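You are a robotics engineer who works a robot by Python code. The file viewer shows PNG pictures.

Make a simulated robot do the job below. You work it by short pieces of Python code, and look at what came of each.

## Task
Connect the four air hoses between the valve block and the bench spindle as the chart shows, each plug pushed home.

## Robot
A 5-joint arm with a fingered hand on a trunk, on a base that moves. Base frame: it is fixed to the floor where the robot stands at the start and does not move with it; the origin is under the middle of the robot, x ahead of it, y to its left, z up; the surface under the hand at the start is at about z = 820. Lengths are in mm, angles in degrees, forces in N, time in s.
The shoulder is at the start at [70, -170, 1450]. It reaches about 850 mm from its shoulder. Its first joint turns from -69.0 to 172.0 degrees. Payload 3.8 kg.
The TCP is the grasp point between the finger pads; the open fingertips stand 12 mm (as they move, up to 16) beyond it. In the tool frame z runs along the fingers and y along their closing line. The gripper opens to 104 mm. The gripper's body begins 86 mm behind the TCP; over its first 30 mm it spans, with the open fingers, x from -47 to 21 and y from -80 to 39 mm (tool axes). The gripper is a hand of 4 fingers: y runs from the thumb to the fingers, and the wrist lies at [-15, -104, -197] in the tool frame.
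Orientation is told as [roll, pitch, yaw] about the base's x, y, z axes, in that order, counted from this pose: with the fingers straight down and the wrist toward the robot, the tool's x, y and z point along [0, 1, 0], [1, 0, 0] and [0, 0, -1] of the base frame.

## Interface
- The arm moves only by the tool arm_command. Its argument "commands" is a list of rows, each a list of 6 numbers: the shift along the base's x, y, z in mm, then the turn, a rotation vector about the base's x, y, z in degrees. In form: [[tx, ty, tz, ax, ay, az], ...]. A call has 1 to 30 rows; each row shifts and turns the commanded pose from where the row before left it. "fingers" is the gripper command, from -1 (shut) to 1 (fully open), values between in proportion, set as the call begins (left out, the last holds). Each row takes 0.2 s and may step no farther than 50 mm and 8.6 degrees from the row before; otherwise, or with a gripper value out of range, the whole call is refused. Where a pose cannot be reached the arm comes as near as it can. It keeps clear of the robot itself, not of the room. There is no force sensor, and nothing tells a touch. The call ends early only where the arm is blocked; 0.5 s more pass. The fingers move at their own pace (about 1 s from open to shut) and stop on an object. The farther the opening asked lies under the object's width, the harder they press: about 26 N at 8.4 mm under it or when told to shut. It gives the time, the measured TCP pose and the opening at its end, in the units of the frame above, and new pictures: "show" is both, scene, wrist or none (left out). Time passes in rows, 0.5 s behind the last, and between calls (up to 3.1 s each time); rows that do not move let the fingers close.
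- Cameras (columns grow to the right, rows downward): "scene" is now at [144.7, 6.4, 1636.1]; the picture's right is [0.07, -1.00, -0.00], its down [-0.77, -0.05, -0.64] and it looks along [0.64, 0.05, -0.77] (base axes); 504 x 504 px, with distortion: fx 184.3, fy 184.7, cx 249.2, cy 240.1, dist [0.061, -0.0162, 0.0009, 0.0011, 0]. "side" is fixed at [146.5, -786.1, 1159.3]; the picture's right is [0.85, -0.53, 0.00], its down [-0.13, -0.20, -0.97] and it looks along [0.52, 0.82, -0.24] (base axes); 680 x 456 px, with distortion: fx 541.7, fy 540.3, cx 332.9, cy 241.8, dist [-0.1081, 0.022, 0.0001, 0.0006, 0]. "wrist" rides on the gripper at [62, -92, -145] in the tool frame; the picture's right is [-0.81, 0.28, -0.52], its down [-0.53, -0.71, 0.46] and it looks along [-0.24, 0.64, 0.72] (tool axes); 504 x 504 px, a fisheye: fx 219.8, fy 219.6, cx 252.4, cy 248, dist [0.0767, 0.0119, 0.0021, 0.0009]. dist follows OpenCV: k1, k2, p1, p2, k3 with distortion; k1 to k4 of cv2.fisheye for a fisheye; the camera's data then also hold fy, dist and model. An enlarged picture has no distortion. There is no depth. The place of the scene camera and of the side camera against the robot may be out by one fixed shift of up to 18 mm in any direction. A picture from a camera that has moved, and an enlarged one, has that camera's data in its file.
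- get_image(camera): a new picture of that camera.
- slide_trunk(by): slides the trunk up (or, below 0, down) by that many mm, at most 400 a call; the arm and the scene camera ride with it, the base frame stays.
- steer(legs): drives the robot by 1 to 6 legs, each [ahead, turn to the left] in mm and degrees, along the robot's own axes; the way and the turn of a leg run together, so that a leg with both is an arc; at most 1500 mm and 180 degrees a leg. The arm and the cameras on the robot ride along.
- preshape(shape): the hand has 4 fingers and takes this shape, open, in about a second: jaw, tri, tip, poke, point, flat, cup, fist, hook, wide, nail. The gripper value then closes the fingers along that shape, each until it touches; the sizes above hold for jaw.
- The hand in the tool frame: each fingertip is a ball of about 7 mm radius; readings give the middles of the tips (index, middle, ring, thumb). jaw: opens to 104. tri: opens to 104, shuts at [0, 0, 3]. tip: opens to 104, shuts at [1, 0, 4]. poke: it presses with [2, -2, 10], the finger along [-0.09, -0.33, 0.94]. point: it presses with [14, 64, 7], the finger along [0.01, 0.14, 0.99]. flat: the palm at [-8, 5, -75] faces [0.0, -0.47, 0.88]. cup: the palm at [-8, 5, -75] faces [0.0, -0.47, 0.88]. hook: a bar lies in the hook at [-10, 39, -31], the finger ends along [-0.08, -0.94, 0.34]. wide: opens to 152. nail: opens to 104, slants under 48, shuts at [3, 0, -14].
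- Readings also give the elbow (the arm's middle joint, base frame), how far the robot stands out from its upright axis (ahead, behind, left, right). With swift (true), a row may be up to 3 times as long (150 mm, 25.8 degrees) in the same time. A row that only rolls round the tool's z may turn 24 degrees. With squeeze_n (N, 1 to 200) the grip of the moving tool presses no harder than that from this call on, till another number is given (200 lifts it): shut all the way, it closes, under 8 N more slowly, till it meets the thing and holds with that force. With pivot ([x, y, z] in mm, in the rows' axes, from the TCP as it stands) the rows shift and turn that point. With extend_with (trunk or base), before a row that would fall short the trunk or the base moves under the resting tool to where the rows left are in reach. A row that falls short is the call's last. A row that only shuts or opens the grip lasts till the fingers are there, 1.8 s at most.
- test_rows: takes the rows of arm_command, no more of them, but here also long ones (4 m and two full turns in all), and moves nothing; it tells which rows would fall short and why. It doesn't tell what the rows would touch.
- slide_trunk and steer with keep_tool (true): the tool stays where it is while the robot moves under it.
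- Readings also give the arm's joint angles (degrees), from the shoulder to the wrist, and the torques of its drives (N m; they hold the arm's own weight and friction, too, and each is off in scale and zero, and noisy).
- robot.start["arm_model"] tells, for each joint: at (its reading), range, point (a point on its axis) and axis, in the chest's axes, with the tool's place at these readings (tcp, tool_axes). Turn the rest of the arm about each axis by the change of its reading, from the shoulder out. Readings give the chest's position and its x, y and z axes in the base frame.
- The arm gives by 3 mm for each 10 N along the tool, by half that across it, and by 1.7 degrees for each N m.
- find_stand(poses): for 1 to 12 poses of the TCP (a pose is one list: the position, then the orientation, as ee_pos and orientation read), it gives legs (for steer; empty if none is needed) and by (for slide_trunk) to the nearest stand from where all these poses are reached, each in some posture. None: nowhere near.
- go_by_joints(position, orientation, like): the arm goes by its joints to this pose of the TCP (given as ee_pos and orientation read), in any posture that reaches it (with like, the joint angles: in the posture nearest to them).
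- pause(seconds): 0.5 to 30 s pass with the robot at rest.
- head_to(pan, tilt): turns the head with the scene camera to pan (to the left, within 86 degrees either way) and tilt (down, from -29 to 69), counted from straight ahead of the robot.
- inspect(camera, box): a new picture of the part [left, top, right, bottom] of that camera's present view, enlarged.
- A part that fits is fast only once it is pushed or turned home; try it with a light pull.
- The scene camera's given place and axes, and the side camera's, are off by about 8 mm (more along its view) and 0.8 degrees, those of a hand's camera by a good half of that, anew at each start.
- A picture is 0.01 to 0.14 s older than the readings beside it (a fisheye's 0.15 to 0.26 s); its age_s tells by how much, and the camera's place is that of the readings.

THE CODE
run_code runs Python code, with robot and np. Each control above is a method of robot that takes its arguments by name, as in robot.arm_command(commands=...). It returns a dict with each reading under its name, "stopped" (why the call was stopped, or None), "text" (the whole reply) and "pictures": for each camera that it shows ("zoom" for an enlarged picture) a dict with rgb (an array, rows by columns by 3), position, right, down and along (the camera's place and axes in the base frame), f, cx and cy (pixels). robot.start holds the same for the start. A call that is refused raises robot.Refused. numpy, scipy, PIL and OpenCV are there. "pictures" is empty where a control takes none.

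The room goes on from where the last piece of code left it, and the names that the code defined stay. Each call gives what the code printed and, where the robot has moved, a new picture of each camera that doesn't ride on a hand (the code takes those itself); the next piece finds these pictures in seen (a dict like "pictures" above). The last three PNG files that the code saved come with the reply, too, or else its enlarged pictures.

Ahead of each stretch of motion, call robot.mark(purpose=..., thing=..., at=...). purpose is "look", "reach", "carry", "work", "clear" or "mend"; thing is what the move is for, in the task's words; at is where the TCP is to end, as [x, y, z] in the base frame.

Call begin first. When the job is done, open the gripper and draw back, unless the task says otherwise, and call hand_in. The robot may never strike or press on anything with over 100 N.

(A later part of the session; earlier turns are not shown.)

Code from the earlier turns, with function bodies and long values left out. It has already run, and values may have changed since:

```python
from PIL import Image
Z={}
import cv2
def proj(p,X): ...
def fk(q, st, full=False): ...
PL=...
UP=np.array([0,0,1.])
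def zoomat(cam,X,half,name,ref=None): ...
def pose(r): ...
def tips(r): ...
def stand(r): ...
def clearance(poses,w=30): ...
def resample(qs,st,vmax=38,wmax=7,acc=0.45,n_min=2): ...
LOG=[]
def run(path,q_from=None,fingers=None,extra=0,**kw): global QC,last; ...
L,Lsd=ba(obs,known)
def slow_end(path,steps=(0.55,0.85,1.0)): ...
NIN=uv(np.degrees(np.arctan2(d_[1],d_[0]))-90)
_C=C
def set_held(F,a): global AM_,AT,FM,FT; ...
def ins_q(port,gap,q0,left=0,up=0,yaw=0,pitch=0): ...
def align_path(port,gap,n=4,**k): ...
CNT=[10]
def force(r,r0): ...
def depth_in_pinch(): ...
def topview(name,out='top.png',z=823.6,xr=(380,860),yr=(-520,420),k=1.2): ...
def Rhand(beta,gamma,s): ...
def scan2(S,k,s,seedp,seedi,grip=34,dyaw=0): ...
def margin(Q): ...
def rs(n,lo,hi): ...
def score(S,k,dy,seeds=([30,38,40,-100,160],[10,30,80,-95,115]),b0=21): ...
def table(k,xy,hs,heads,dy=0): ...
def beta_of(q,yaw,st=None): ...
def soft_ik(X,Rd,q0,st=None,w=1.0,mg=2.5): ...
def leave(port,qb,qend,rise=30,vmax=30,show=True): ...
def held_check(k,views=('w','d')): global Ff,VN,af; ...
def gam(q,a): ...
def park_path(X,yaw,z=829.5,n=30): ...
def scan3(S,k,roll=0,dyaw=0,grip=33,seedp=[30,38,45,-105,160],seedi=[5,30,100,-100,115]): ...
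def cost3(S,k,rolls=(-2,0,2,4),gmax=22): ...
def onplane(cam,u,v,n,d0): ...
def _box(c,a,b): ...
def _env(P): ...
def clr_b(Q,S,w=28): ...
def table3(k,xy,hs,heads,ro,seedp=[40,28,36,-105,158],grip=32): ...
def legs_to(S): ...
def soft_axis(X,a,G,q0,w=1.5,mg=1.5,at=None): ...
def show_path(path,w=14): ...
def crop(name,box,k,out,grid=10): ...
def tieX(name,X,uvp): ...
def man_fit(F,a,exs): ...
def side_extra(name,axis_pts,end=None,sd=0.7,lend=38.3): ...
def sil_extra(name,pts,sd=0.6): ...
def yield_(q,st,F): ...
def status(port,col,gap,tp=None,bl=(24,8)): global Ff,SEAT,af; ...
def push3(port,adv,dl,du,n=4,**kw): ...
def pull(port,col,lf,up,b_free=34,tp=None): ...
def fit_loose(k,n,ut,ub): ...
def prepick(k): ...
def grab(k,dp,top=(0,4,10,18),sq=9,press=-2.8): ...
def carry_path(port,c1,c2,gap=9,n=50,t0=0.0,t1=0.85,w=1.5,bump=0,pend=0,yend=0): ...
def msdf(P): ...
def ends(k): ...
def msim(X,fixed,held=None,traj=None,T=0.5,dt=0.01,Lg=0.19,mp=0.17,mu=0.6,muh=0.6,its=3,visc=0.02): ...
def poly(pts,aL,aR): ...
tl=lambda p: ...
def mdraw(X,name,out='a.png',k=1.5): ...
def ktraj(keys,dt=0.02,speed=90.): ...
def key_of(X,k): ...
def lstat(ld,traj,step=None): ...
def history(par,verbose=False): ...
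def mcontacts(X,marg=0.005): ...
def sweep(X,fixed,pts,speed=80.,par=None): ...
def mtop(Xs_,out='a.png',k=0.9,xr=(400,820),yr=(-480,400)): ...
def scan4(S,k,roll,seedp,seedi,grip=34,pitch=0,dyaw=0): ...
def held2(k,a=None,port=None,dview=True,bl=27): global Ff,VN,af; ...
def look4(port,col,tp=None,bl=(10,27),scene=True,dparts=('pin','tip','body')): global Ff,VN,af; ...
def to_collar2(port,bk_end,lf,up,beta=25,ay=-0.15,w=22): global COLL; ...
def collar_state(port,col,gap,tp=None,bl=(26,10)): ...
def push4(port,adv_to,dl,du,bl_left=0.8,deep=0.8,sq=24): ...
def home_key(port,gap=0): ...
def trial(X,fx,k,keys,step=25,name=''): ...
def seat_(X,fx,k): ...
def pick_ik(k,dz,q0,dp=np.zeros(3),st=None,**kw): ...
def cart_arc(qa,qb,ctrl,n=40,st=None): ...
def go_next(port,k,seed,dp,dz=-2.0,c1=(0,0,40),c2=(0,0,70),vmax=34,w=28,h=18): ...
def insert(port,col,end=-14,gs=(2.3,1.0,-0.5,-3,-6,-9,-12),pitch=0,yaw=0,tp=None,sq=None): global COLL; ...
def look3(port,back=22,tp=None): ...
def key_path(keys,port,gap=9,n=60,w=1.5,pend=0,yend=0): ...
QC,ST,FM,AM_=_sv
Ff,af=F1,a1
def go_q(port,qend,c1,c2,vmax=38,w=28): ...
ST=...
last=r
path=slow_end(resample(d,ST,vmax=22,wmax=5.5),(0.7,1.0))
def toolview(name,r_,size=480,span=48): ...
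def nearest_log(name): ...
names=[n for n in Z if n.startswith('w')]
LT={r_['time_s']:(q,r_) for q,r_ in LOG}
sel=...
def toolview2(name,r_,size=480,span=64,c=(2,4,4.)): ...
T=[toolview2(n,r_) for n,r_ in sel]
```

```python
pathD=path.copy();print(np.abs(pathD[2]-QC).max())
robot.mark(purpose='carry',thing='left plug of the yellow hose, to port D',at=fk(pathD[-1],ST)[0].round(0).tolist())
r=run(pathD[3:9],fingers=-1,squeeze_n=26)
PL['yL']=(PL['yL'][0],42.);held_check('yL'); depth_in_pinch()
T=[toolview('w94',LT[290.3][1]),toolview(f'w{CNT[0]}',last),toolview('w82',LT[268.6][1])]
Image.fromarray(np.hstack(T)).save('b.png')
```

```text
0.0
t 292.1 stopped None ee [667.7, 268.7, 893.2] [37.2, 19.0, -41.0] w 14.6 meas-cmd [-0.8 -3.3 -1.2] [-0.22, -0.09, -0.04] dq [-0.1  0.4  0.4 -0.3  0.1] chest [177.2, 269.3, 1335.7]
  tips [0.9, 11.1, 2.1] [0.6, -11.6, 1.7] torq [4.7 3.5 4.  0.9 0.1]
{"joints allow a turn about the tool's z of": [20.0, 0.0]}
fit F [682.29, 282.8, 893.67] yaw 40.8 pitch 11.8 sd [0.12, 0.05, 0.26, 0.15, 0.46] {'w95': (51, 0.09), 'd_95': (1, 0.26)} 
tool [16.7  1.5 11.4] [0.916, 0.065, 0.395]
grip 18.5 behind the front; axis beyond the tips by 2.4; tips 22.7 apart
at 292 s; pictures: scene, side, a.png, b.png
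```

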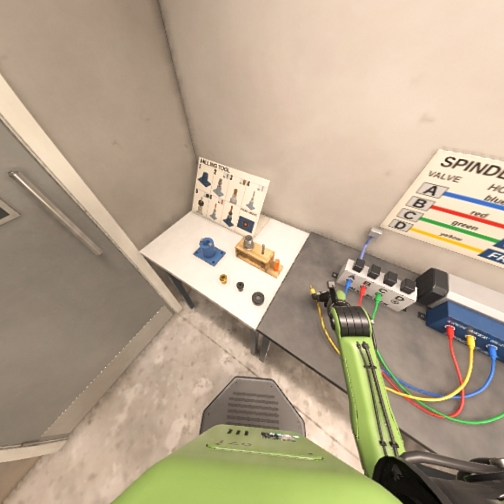

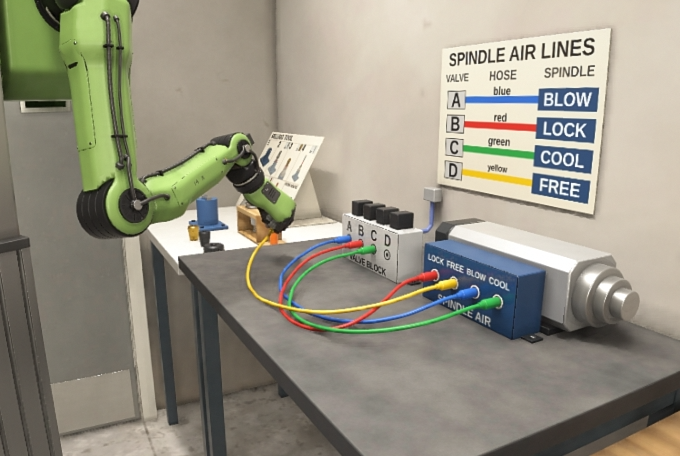

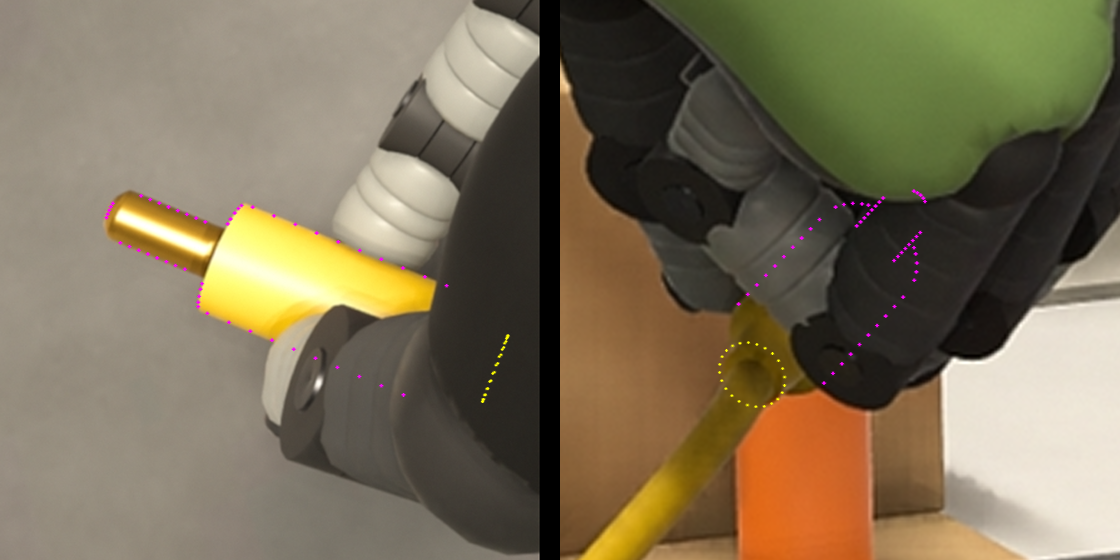

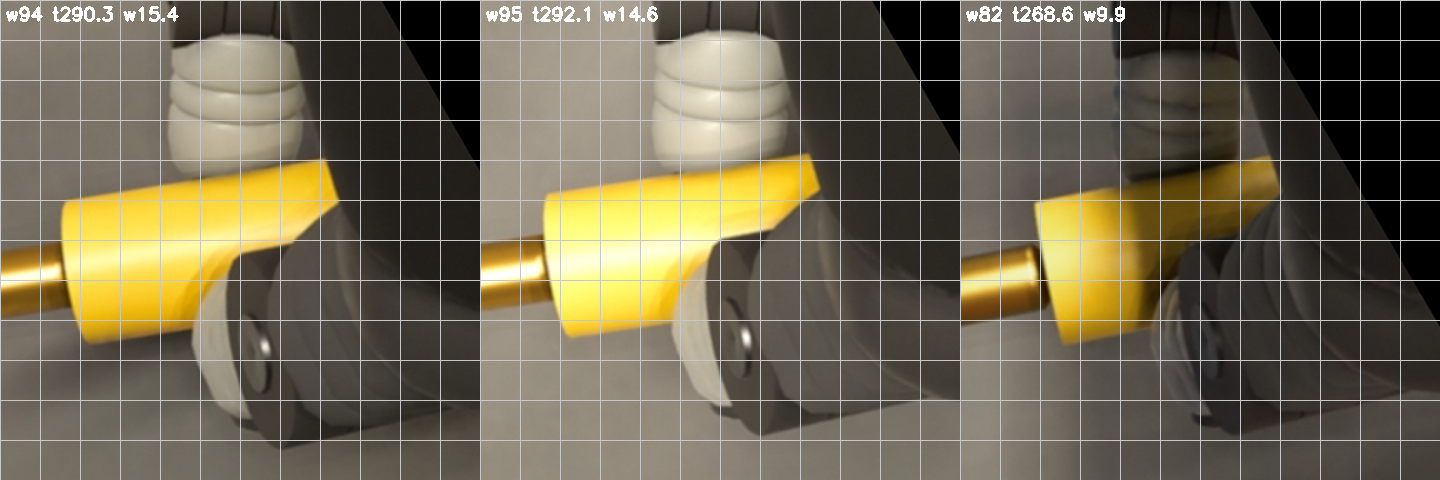

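```python
set_held(Ff,af)
d=key_path([(696,180,904,13,9),(714,95,903,-2,7),(733,38,887,-5,2)],'D',gap=9,n=60,pend=-1.0);path=slow_end(resample(d,ST,vmax=23,wmax=5.5),(0.7,1.0));ok=show_path(path)
if ok:
    r=run(path)
```

```text
[671. 266. 891.] yaw 39 pitch 12 roll 20 [-12.  11. 121. -74.  91.] {} tip 115
[674. 255. 893.] yaw 35 pitch 11 roll 21 [-11.  13. 121. -76.  95.] {} tip 103
[679. 239. 896.] yaw 30 pitch 11 roll 22 [-11.  15. 122. -78. 101.] {} tip 87
[685. 222. 899.] yaw 25 pitch 10 roll 23 [-11.  17. 122. -81. 107.] {} tip 71
[690. 204. 901.] yaw 19 pitch 10 roll 23 [-11.  20. 122. -83. 113.] {} tip 55
[695. 184. 904.] yaw 14 pitch 9 roll 24 [-11.  22. 122. -85. 119.] {'plugA': 28.0} tip 42
[700. 163. 905.] yaw 9 pitch 9 roll 23 [-11.  25. 122. -87. 125.] {} tip 38
[704. 141. 905.] yaw 5 pitch 8 roll 22 [-11.  27. 121. -89. 130.] {'plugB': 27.0} tip 43
[709. 119. 905.] yaw 1 pitch 8 roll 21 [-11.  30. 120. -91. 133.] {'plugB': 28.5} tip 36
[713.  97. 903.] yaw -2 pitch 7 roll 19 [-10.  32. 118. -93. 135.] {'plugC': 24.5} tip 41
[719.  76. 901.] yaw -4 pitch 6 roll 16 [ -9.  33. 116. -95. 135.] {'plugC': 20.9} tip 29
[725.  55. 896.] yaw -5 pitch 4 roll 13 [ -8.  35. 112. -96. 134.] {'plugC': 20.2} tip 25
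[734.  37. 886.] yaw -5 pitch 2 roll 11 [ -6.  35. 108. -96. 131.] {'plugC': 16.8} tip 21
[741.  26. 876.] yaw -5 pitch -0 roll 9 [ -4.  35. 103. -95. 129.] {'plugC': 19.8} tip 12
[743.  23. 873.] yaw -5 pitch -1 roll 9 [ -4.  35. 102. -94. 128.] {'plugC': 21.6} tip 10
[744.  22. 871.] yaw -5 pitch -1 roll 9 [ -3.  35. 101. -94. 128.] {'plugC': 22.5} tip 9
16 every row is in reach
t 295.8 stopped None ee [744.5, 21.8, 873.3] [22.9, 8.7, -91.1] w 12.3 meas-cmd [-1.1 -1.8 -1.9] [0.01, 0.07, -0.15] dq [-0.   0.1  0.1 -0.3  0.2] chest [177.2, 269.4, 1335.7]
  tips [1.7, 9.3, 3.2] [1.0, -13.1, 1.2] torq [ 6.5 11.1  3.   0.2  0.2]
{"joints allow a turn about the tool's z of": [0.0, 0.0]}
at 296 s; pictures: scene, side
```

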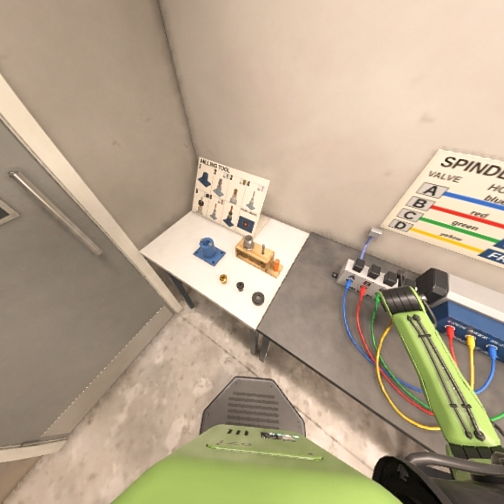

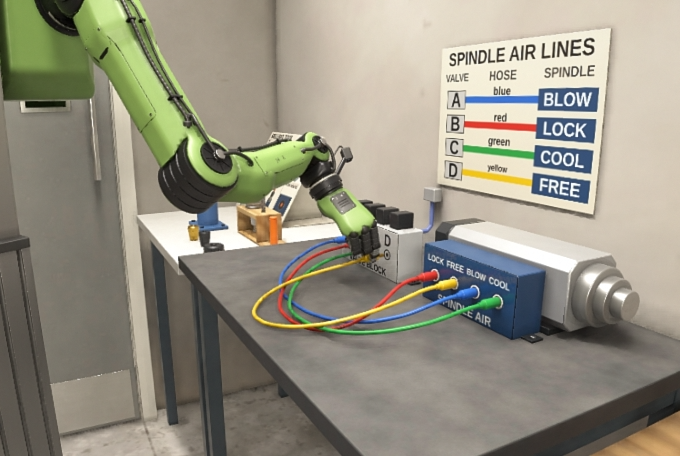

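```python
look4('D','y',scene=False); depth_in_pinch()
```

```text
tie w96 D score 146 shift [ 1.2  1.8 -0.4]
tie d_96 D score 143 shift [ 0.2 -0.2 -0.1]
tie s_96 D score 19 shift [-3.2  2.3 -3.5]
fit F [765.86, 23.85, 869.41] yaw -1.6 pitch 2.3 sd [0.03, 0.03, 0.05, 0.16, 0.2] {'w96': (50, 0.26), 'd_96': (28, 0.25)} 
tip: gap 5.8 left 4.4 up -0.5 | yaw 3.0 pitch 2.3 | front gap 21.4 | tool [18.  -1.8 12.2] [0.936, 0.003, 0.351]
tips [[38.2, -7.0, -1.3], [40.9, 14.8, 3.6]]
grip 19.1 behind the front; axis beyond the tips by 3.5; tips 22.5 apart
at 296 s; pictures: a.png
```

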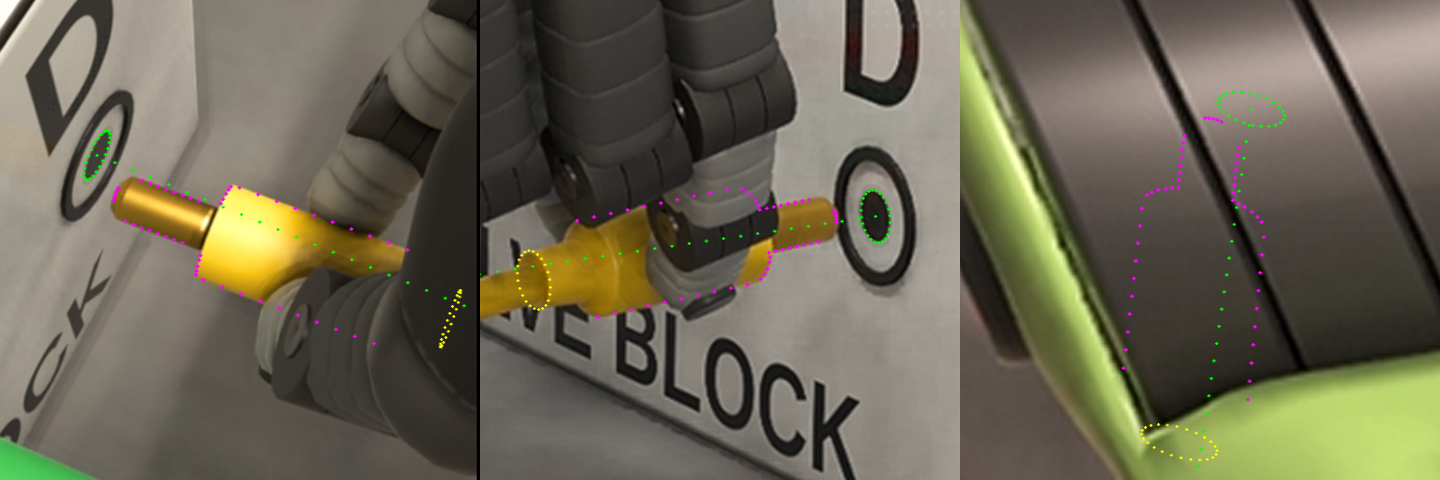

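```python
set_held(Ff,af)
path=align_path('D',2.8,n=3,pitch=-1.0);ok=show_path(path,11)
if ok:
    r=run(path); look4('D','y',scene=False); depth_in_pinch()
```

```text
[749.  23. 870.] yaw -3 pitch 1 roll 8 [ -1.  35. 100. -97. 127.] {'plugC': 23.8} tip 4
[750.  22. 871.] yaw -5 pitch -1 roll 8 [  0.  34.  99. -99. 126.] {'valve': 29.9, 'plugC': 25.2} tip 3
[751.  22. 871.] yaw -5 pitch -1 roll 8 [  1.  34.  99. -99. 126.] {'valve': 28.9, 'plugC': 25.2} tip 2
3 every row is in reach
t 296.7 stopped None ee [747.2, 19.2, 875.7] [19.2, 7.5, -94.6] w 14.3 meas-cmd [-1.5 -1.7 -2.1] [-0.26, 0.45, -0.16] dq [ 0.2  0.2 -0.2 -0.4 -0.3] chest [177.0, 269.3, 1335.7]
  tips [1.6, 9.7, 3.0] [1.0, -13.1, 1.2] torq [ 7.6 10.   2.7  0.1  0.2]
{"joints allow a turn about the tool's z of": [0.0, 0.0]}
tie w97 D score 100 shift [ 0.   0.4 -0.1]
tie d_97 D score 122 shift [ 0.2 -0.2 -0.1]
tie s_97 D score 25 shift [ 1.9 -4.8  3.7]
fit F [768.65, 17.91, 871.26] yaw -8.0 pitch -0.1 sd [0.04, 0.03, 0.04, 0.15, 0.17] {'w97': (51, 0.23), 'd_97': (32, 0.27)} 
tip: gap 2.5 left -3.1 up 0.7 | yaw -3.5 pitch -0.1 | front gap 18.2 | tool [18.8  0.1 11.3] [0.945, 0.06, 0.322]
tips [[37.1, -11.5, 1.4], [38.3, 10.9, 5.9]]
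grip 19.6 behind the front; axis beyond the tips by 3.0; tips 22.9 apart
at 297 s; pictures: scene, side, a.png
```

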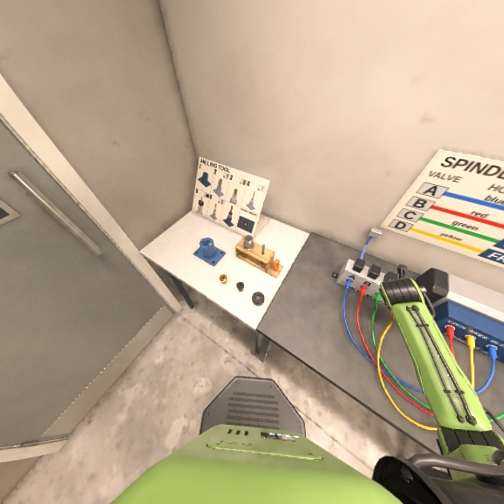

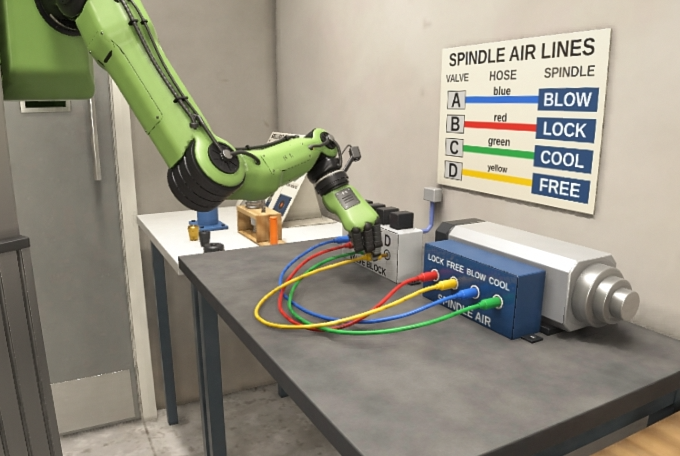

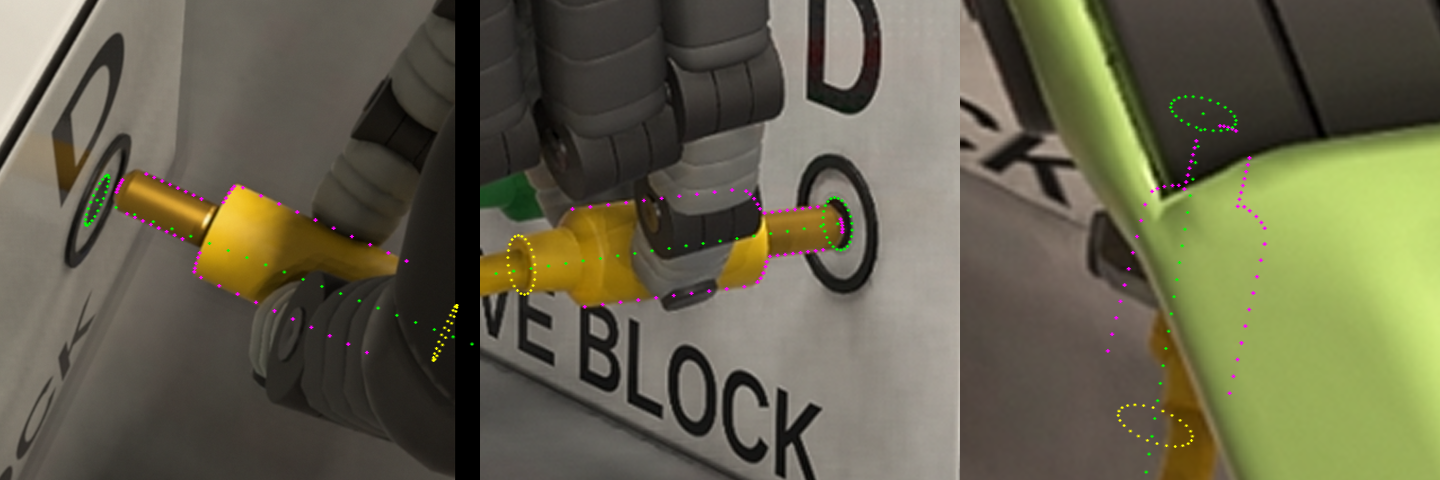

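```python
look4('D','y',scene=False); depth_in_pinch()
T=[toolview('w95',LT[292.1][1]) if 292.1 in LT else toolview('w95',LOG[-3][1]),toolview('w96',LOG[-2][1]),toolview(f'w{CNT[0]}',last)]
Image.fromarray(np.hstack(T)).save('b.png')
```

```text
tie w98 D score 107 shift [ 0.   0.4 -0.1]
tie d_98 D score 122 shift [ 0.2 -0.2 -0.1]
tie s_98 D score 25 shift [ 1.9 -4.8  3.6]
fit F [768.66, 17.9, 871.26] yaw -8.1 pitch -0.1 sd [0.04, 0.03, 0.04, 0.15, 0.18] {'w98': (51, 0.25), 'd_98': (32, 0.27)} 
tip: gap 2.5 left -3.1 up 0.6 | yaw -3.5 pitch -0.1 | front gap 18.1 | tool [18.8  0.2 11.3] [0.945, 0.06, 0.323]
tips [[37.1, -11.5, 1.4], [38.3, 10.9, 5.9]]
grip 19.6 behind the front; axis beyond the tips by 3.0; tips 22.9 apart
at 297 s; pictures: a.png, b.png
```

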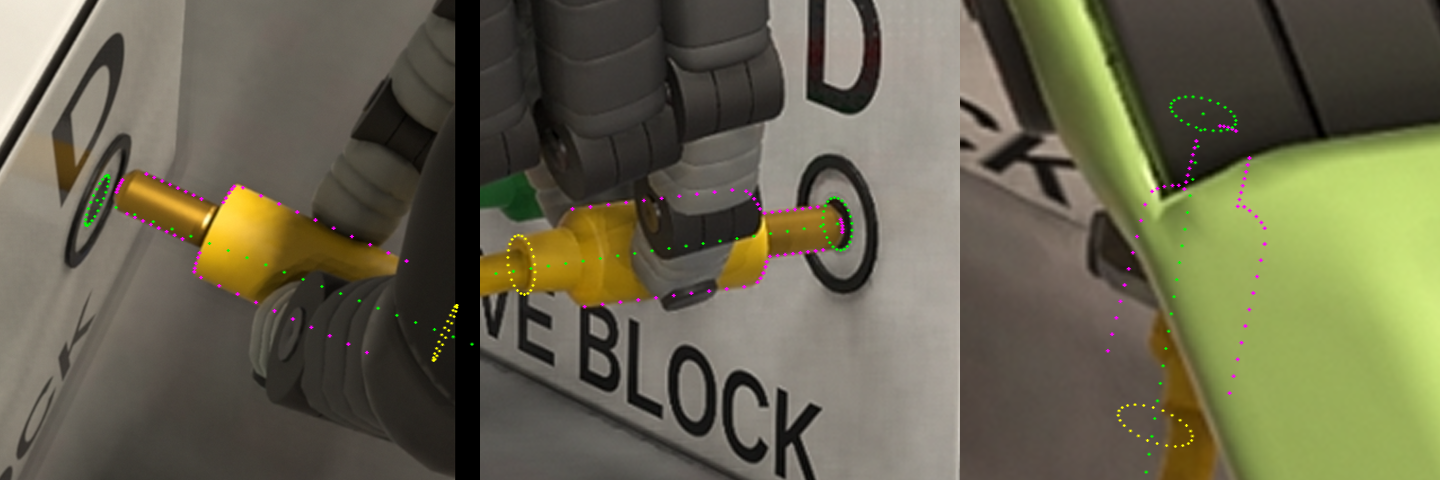

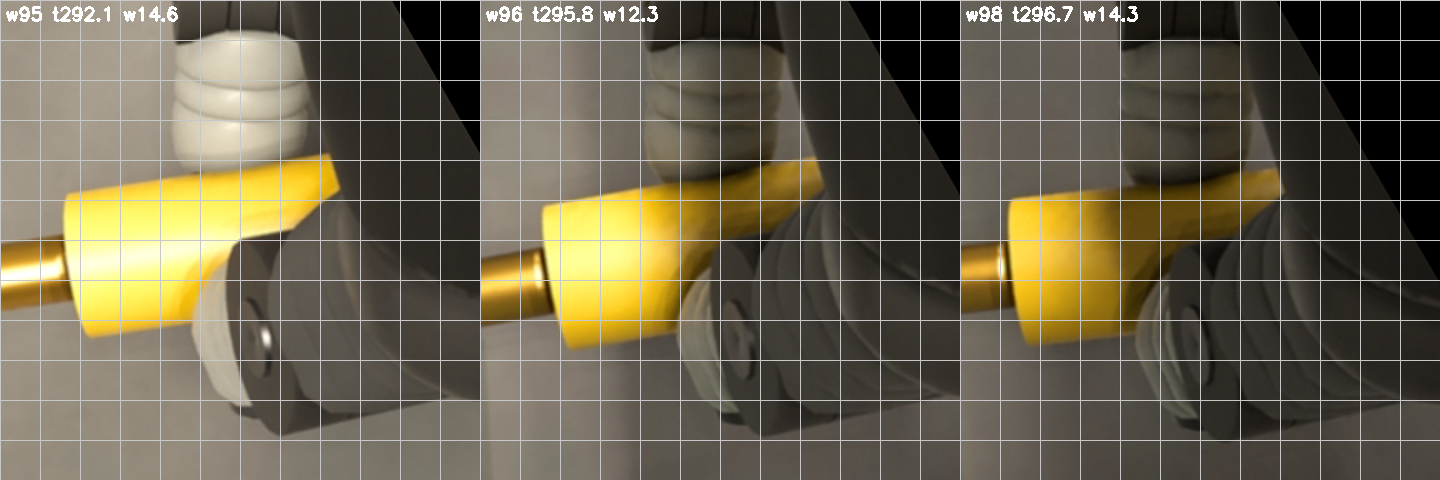

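```python
set_held(Ff,af)
q1=ins_q('D',2.2,QC,left=-0.6,up=0.2,yaw=-3.0,pitch=-0.3);q2=ins_q('D',1.3,q1,left=0,up=0.0,yaw=-2.8,pitch=-0.4)
r=run([q1,q2]); look4('D','y',scene=False); depth_in_pinch()
```

```text
t 297.6 stopped None ee [748.9, 20.0, 876.9] [19.3, 7.5, -93.8] w 14.3 meas-cmd [-1.2 -3.4 -0.4] [-0.43, 0.09, -0.05] dq [-0.2  0.2  0.1 -0.2 -0.1] chest [177.1, 269.4, 1335.7]
  tips [1.6, 9.7, 3.0] [1.0, -13.1, 1.2] torq [ 7.8 10.2  2.6  0.3  0.1]
{"joints allow a turn about the tool's z of": [0.0, 0.0]}
tie w99 D score 96 shift [ 0.2 -0.4  0.2]
tie d_99 D score 122 shift [ 0.2 -0.2 -0. ]
tie s_99 D score 21 shift [ 5.  -3.4  5.1]
fit F [769.62, 19.81, 871.04] yaw -7.3 pitch 0.1 sd [0.04, 0.03, 0.04, 0.16, 0.18] {'w99': (50, 0.22), 'd_99': (32, 0.38)} 
tip: gap 1.7 left -0.9 up 0.5 | yaw -2.7 pitch 0.1 | front gap 17.3 | tool [17.5 -0.4 12.5] [0.945, 0.06, 0.321]
tips [[35.1, -11.3, 3.0], [36.6, 11.1, 7.4]]
grip 18.8 behind the front; axis beyond the tips by 4.6; tips 22.9 apart
at 298 s; pictures: scene, side, a.png
```

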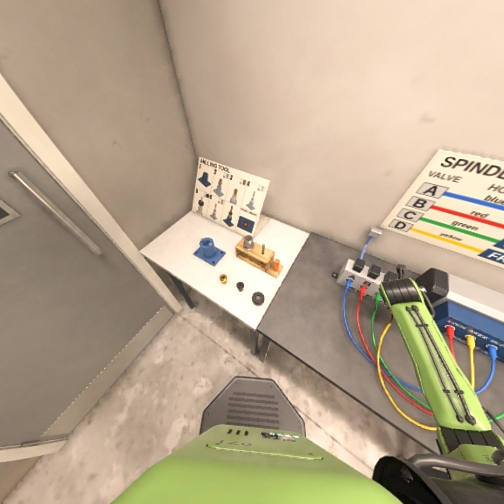

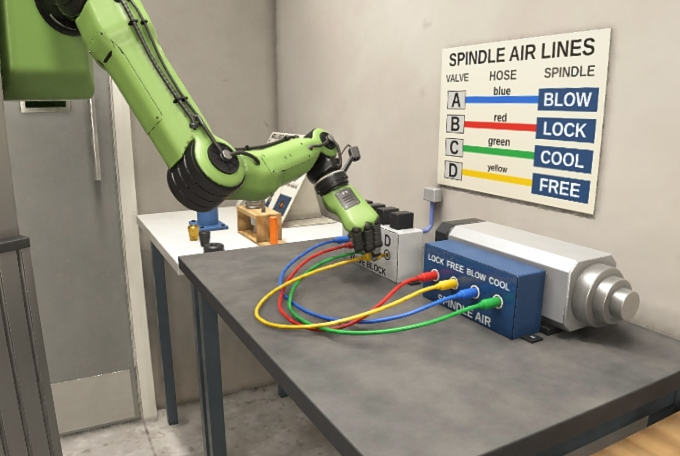

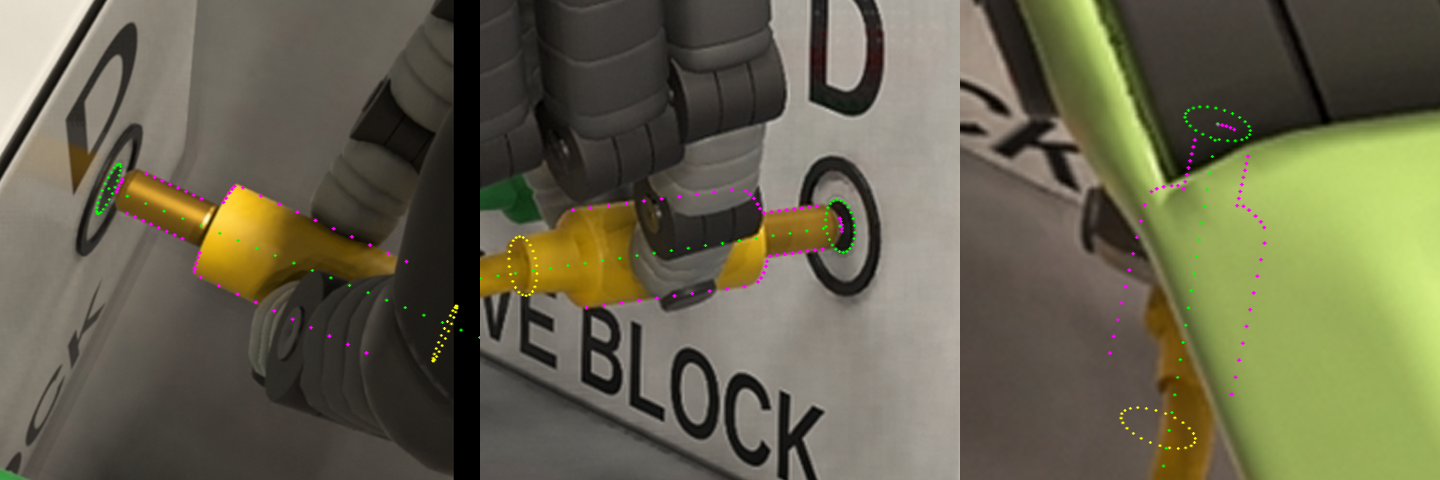

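```python
set_held(Ff,af);path=[];q=QC;COLL=dict(r0=last)
for g,y_ in ((1.0,-2.6),(-0.5,-2.3),(-3,-1.7),(-6,-1.0),(-9,-0.5),(-12,-0.2),(-13.5,0)):
    q=ins_q('D',g,q,left=0.1,pitch=-0.3,yaw=y_,up=0.15*max(0,-g-8));path.append(q)
ps=[fk(q,ST) for q in path];print(clearance(ps,11))
robot.mark(purpose='work',thing='push plug into port D',at=ps[-1][0].round(0).tolist())
r=run(path); n=status('D','y',6,None,bl=(10,27))
```

```text
{'valve': (12.3, 6, 1), 'sol': (19.0, 6, 3), 'table': (45.0, 1, 1), 'plugC': (19.0, 2, 0)}
t 299.5 stopped None ee [762.4, 19.5, 877.9] [18.6, 7.3, -91.4] w 9.6 meas-cmd [-2.8 -2.1  0. ] [-0.17, 0.37, -0.24] dq [ 0.   0.2  0.1 -0.5 -0.1] chest [175.8, 270.6, 1337.1]
  tips [1.6, 9.7, 3.0] [0.3, -11.0, 2.2] torq [ 8.7 10.8  3.3  0.9  0.2]
{"joints allow a turn about the tool's z of": [0.0, 0.0]}
tie d_100 D score 70 shift [ 0.1 -0.1  0.1]
tie w100 D score 77 shift [-0.9  0.4 -0.3]
fit F [780.78, 19.23, 870.53] yaw -4.9 pitch 0.4 sd [0.05, 0.06, 0.11, 0.36, 0.35] {'w100': (30, 0.28), 'd_100': (20, 0.33)} 
tip: gap -9.5 left 0.1 up 0.1 | yaw -0.3 pitch 0.4 | front gap 6.2 | tool [15.1  0.8 12.8] [0.951, 0.059, 0.305]
tips [[22.5, -9.9, 3.5], [25.1, 10.5, 6.5]] mid [23.8  0.3  5. ] collar [42.2  0.3 -0.3] cmd [20.5  2.3  4. ] force [2.8 1.2 0.1]
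at 299 s; pictures: scene, side, a.png
```

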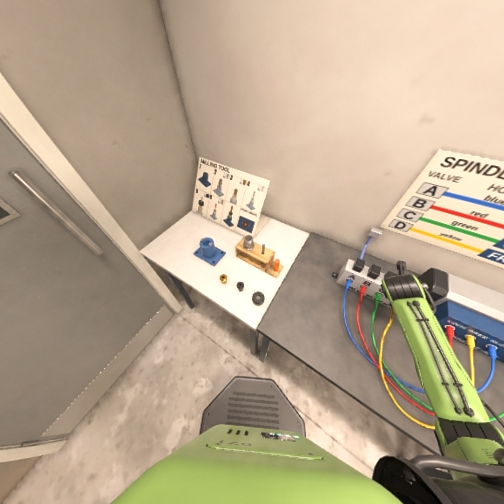

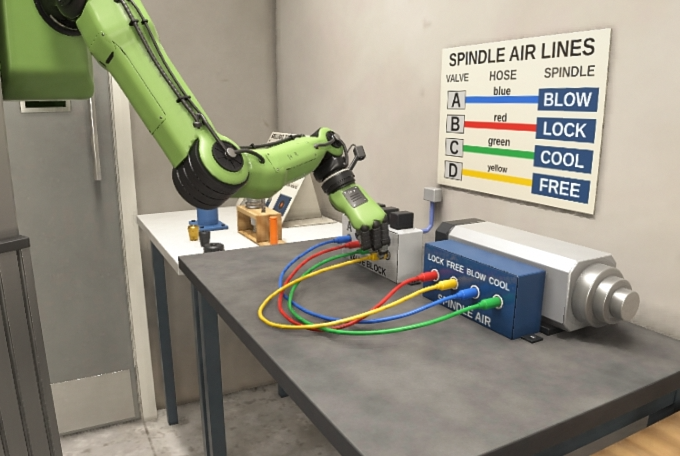

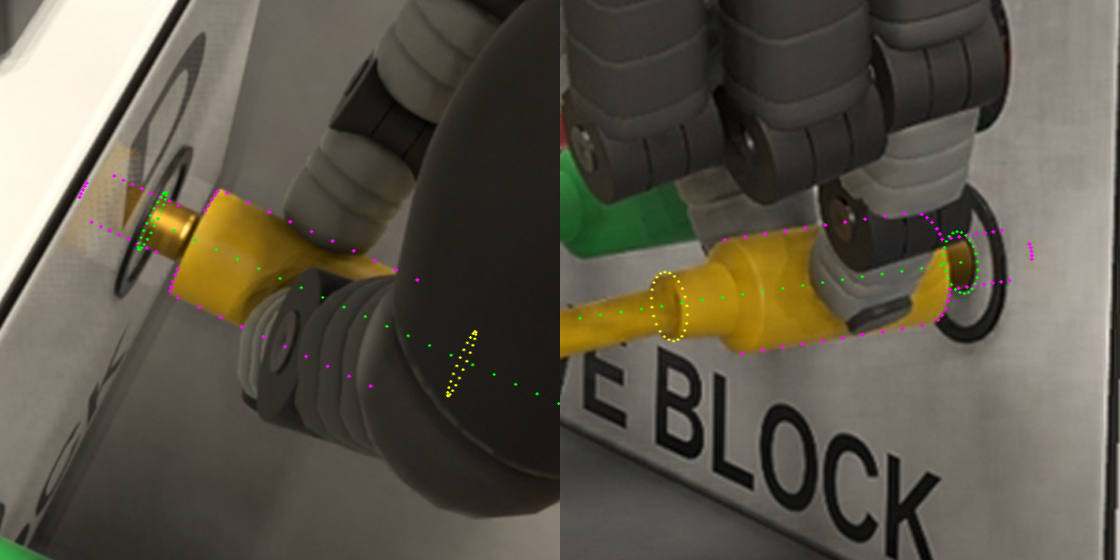

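```python
to_collar2('D',40.0,1.7,-2.6); collar_state('D','y',5.8,bl=(26,7))
```

```text
{'valve': (14.9, 0, 1), 'sol': (22.4, 0, 3), 'table': (37.2, 4, 1), 'plugC': (14.8, 2, 0)} [  0.3  32.9  98.2 -99.6 136.9]
t 300.9 stopped None ee [744.4, 19.5, 870.3] [23.2, 11.2, -103.3] w 23.4 meas-cmd [-0.8 -3.3 -0.8] [-0.26, 0.1, 0.1] dq [-0.1  0.3  0.1 -0.1 -0.2] chest [177.2, 270.9, 1336.0]
  tips [-0.6, 18.0, 3.4] [-0.7, -18.8, 3.0] torq [ 6.7 10.4  2.8  0.1  0.1]
{"joints allow a turn about the tool's z of": [0.0, 0.0]}
tie d_101 D score 104 shift [ 0.2 -0.2 -0.1]
tie w101 D score 110 shift [ 1.4  1.4 -0.2]
fit F [780.8, 19.28, 870.37] yaw -5.6 pitch 2.1 sd [0.05, 0.05, 0.07, 0.26, 0.6] {'w101': (30, 0.16), 'd_101': (28, 0.3)} 
tip: gap -9.5 left -0.1 up 0.4 | yaw -1.0 pitch 2.1 | front gap 6.2 | tool [32.  -8.  15.4] [0.914, -0.139, 0.382]
tips [[43.0, -17.9, -7.3], [37.8, 17.8, 0.2]] mid [40.4 -0.  -3.6] collar [42.1  0.8 -1.5] cmd [40.   1.7 -2.6] force [0. 0. 0.]
deeper by 2.0, toward index by 1.1 [ 0.1 -1. ]
at 301 s; pictures: scene, side, a.png
```

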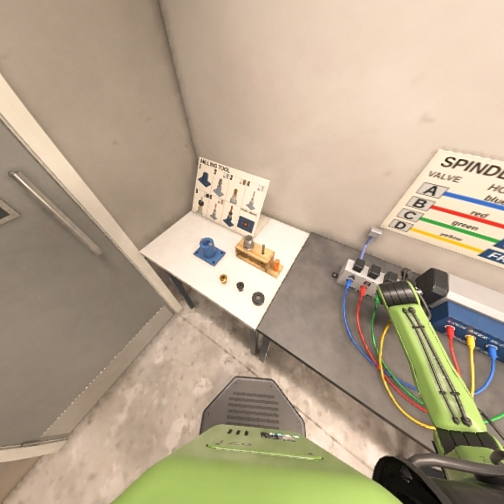

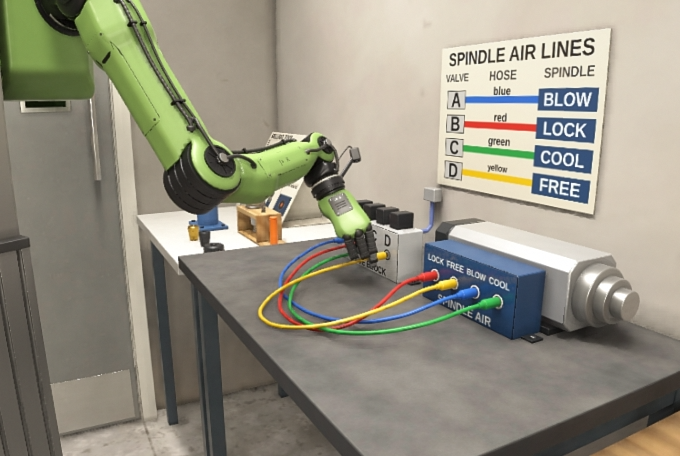

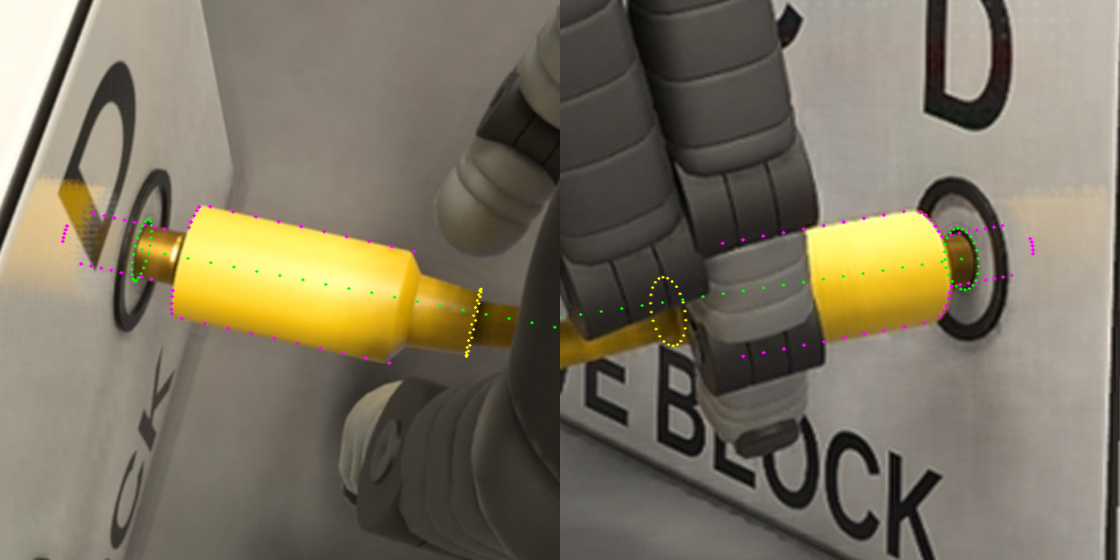

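```python
print(yield_(QC,ST,15*NIN)[1], yield_(QC,ST,19*NIN)[1])
```

```text
[-7.8 -1.6 -3.5] [-9.9 -2.  -4.4]
at 301 s; pictures: none, as the robot has not moved
```

```python
r=push4('D',22.0,0.8,1.5); print(r['stopped']); n=status('D','y',0.8); n=status('D','y',0.8)
```

```text
base [41.4  3.4 -1.3 -0.4]
t 301.6 stopped None ee [742.3, 22.5, 871.4] [23.0, 11.3, -103.2] w 23.4 meas-cmd [-1.6 -2.1 -1. ] [-0.22, 0.27, 0.24] dq [ 0.   0.2 -0.1  0.  -0.4] chest [177.2, 270.7, 1336.0]
  tips [-0.6, 18.0, 3.4] [-0.7, -18.8, 3.0] torq [6.8 9.7 3.2 0.1 0.1]
{"joints allow a turn about the tool's z of": [0.0, 0.0]}
t 304.7 stopped None ee [750.2, 21.1, 871.5] [21.9, 11.0, -104.2] w 0.2 meas-cmd [-13.5  -1.9  -3.9] [-0.42, 1.41, -0.55] dq [-0.7 -0.1  0.5 -1.4 -0. ] chest [173.0, 269.1, 1336.3]
  tips [1.5, 8.7, 4.6] [-5.6, -7.4, 1.9] torq [19.2 15.8  7.   5.   0.7]
{"joints allow a turn about the tool's z of": [0.0, 0.0]}
None
tie d_102 D score 94 shift [ 0.2 -0.2 -0.1]
tie w102 D score 92 shift [ 0.6  1.2 -0.3]
fit F [782.08, 18.43, 871.14] yaw -0.9 pitch -0.2 sd [0.06, 0.05, 0.07, 0.3, 0.66] {'w102': (30, 0.25), 'd_102': (29, 0.39)} 
tip: gap -10.8 left 0.5 up 0.5 | yaw 3.7 pitch -0.2 | front gap 4.8 | tool [28.8 -5.1 13. ] [0.885, -0.225, 0.407]
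tips [[34.6, -7.4, -4.7], [39.4, 9.5, -1.8]] mid [37.   1.  -3.3] collar [40.7 -2.9  0.7] cmd [21.6  3.4  1.7] force [23.3  2.8  3.1]
tie d_103 D score 94 shift [ 0.2 -0.2 -0.1]
tie w103 D score 91 shift [ 0.6  1.2 -0.3]
fit F [782.04, 18.41, 871.09] yaw -1.1 pitch -0.9 sd [0.06, 0.05, 0.08, 0.31, 0.71] {'w103': (30, 0.25), 'd_103': (28, 0.37)} 
tip: gap -10.8 left 0.4 up 0.3 | yaw 3.4 pitch -0.9 | front gap 4.8 | tool [28.7 -5.  13.1] [0.882, -0.219, 0.418]
tips [[34.6, -7.4, -4.7], [39.4, 9.5, -1.8]] mid [37.   1.  -3.3] collar [40.8 -2.7  1.1] cmd [21.6  3.4  1.7] force [23.3  2.8  3.1]
at 305 s; pictures: scene, side, a.png
```

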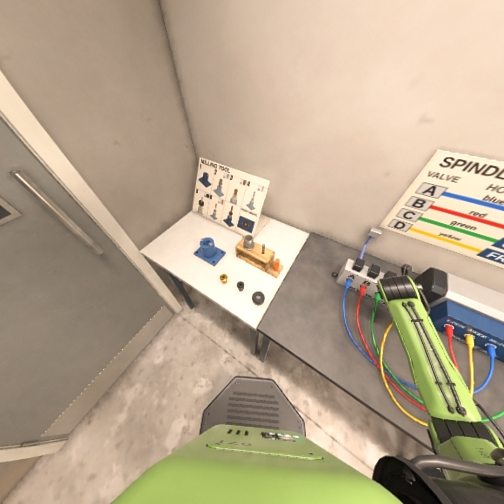

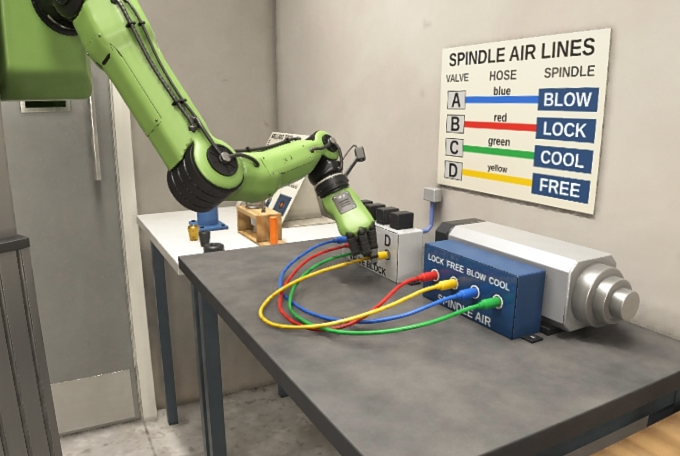

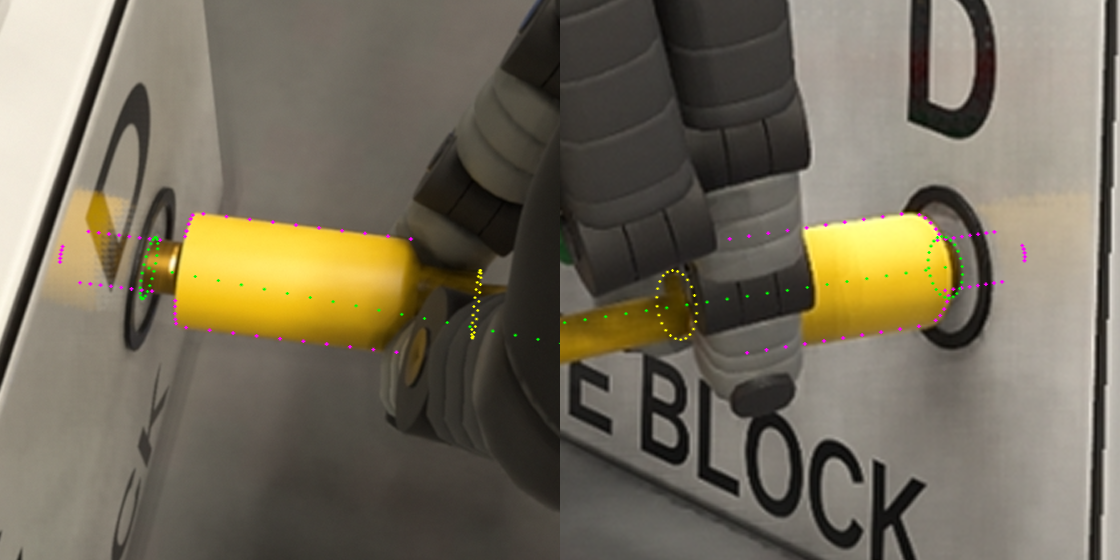

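```python
robot.mark(purpose='work',thing='straighten the yellow plug and push it home in port D',at=(L['D']-36*NIN).round(0).tolist())
r=push3('D',-0.5,3.5,-1.0,n=4); print(r['stopped']); n=status('D','y',2); n=status('D','y',SEAT['gap'])
```

```text
t 305.9 stopped None ee [752.9, 21.7, 871.3] [22.2, 11.5, -104.2] w 0.2 meas-cmd [-10.6  -4.8  -3.1] [-0.43, 1.04, -0.6] dq [-0.5  0.1  0.1 -1.1 -0. ] chest [174.1, 269.9, 1335.8]
  tips [1.5, 8.7, 4.6] [-3.8, -6.8, 1.5] torq [16.3 13.2  6.3  3.8  0.4]
{"joints allow a turn about the tool's z of": [0.0, 0.0]}
None
tie d_104 D score 97 shift [ 0.1 -0.1 -0.1]
tie w104 D score 82 shift [-0.3  1.8 -0.7]
fit F [786.86, 18.66, 871.31] yaw -4.1 pitch 0.9 sd [0.05, 0.06, 0.08, 0.3, 0.61] {'w104': (27, 0.31), 'd_104': (24, 0.52)} 
tip: gap -15.6 left 0.2 up 1.0 | yaw 0.5 pitch 0.9 | front gap 0.1 | tool [30.8 -5.3 13.7] [0.904, -0.175, 0.39]
tips [[32.8, -6.0, -5.4], [36.3, 9.8, -1.4]] mid [34.6  1.9 -3.4] collar [36.1 -0.2  0.2] cmd [22.1  6.9  0.7] force [16.1  5.1  1.3]
tie d_105 D score 97 shift [ 0.1 -0.1 -0.1]
tie w105 D score 81 shift [-0.3  1.8 -0.7]
fit F [786.85, 18.67, 871.34] yaw -4.1 pitch 1.0 sd [0.06, 0.06, 0.08, 0.3, 0.61] {'w105': (27, 0.3), 'd_105': (24, 0.51)} 
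tip: gap -15.6 left 0.2 up 1.0 | yaw 0.5 pitch 1.0 | front gap 0.1 | tool [30.8 -5.3 13.7] [0.904, -0.176, 0.389]
tips [[32.9, -6.0, -5.4], [36.3, 9.8, -1.4]] mid [34.6  1.9 -3.4] collar [36.1 -0.3  0.2] cmd [22.1  6.9  0.7] force [16.1  5.1  1.3]
at 306 s; pictures: scene, side, a.png
```

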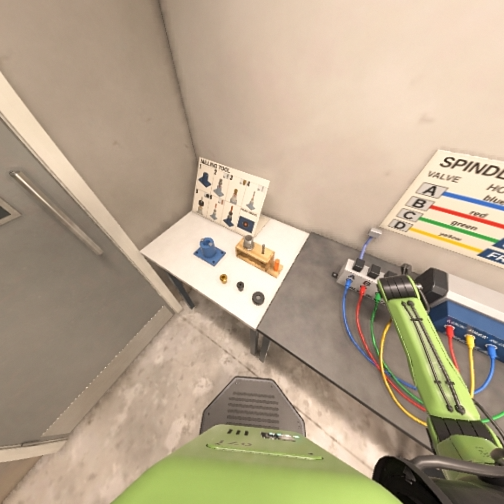

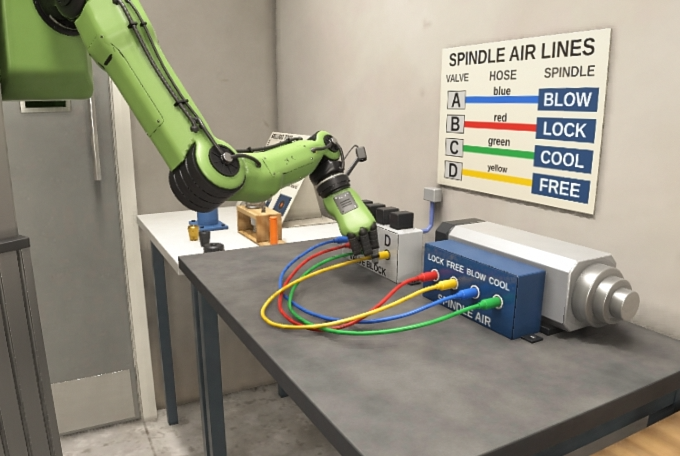

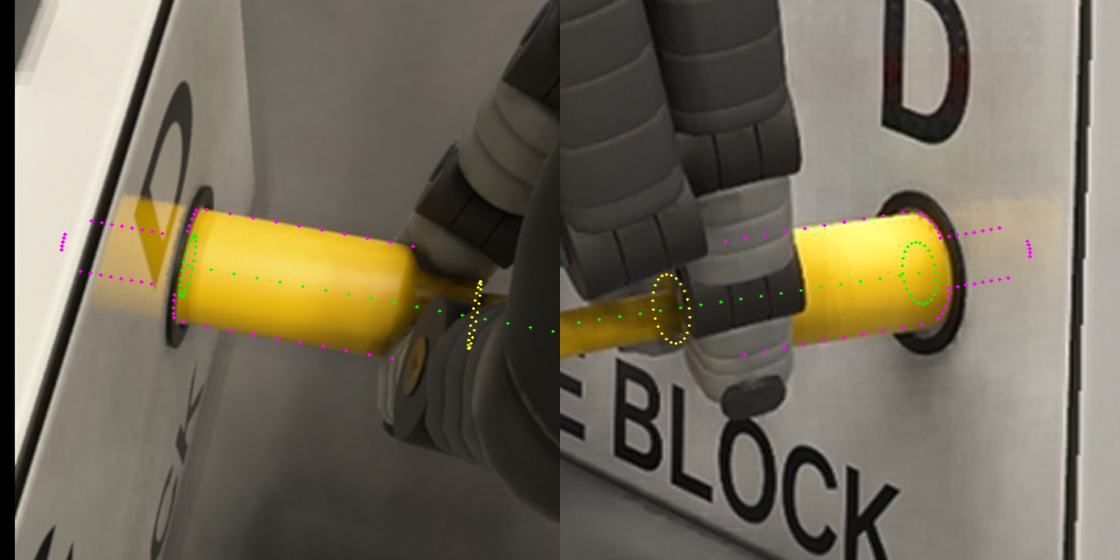

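```python
n=pull('D','y',3.2,-1.2,b_free=33.3)
```

```text
t 307.2 stopped None ee [749.8, 21.8, 870.1] [23.3, 11.5, -103.2] w 0.2 meas-cmd [ 3.8 -2.4 -0.6] [-0.19, -0.05, 0.18] dq [ 0.4  0.2 -0.4  0.2 -0.2] chest [179.0, 269.6, 1335.8]
  tips [2.5, 6.9, 4.6] [-0.7, -9.0, 3.4] torq [ 3.8  8.2  2.  -1.4 -0.1]
{"joints allow a turn about the tool's z of": [0.0, 0.0]}
tie d_106 D score 93 shift [ 0.2 -0.2 -0.1]
tie w106 D score 91 shift [ 0.7  1.4 -0.4]
fit F [786.96, 18.94, 870.92] yaw -5.7 pitch 0.7 sd [0.07, 0.06, 0.08, 0.32, 0.71] {'w106': (28, 0.27), 'd_106': (25, 0.65)} 
tip: gap -15.7 left 0.0 up 0.5 | yaw -1.2 pitch 0.7 | front gap -0.0 | tool [33.7 -5.7 14.9] [0.905, -0.13, 0.405]
tips [[33.5, -5.0, -5.4], [34.6, 11.0, -2.4]] mid [34.1  3.  -3.9] collar [36.   1.1 -0.1] cmd [39.3  3.2 -3. ] force [-7.7 -0.2 -0.8]
at 307 s; pictures: scene, side, a.png
```

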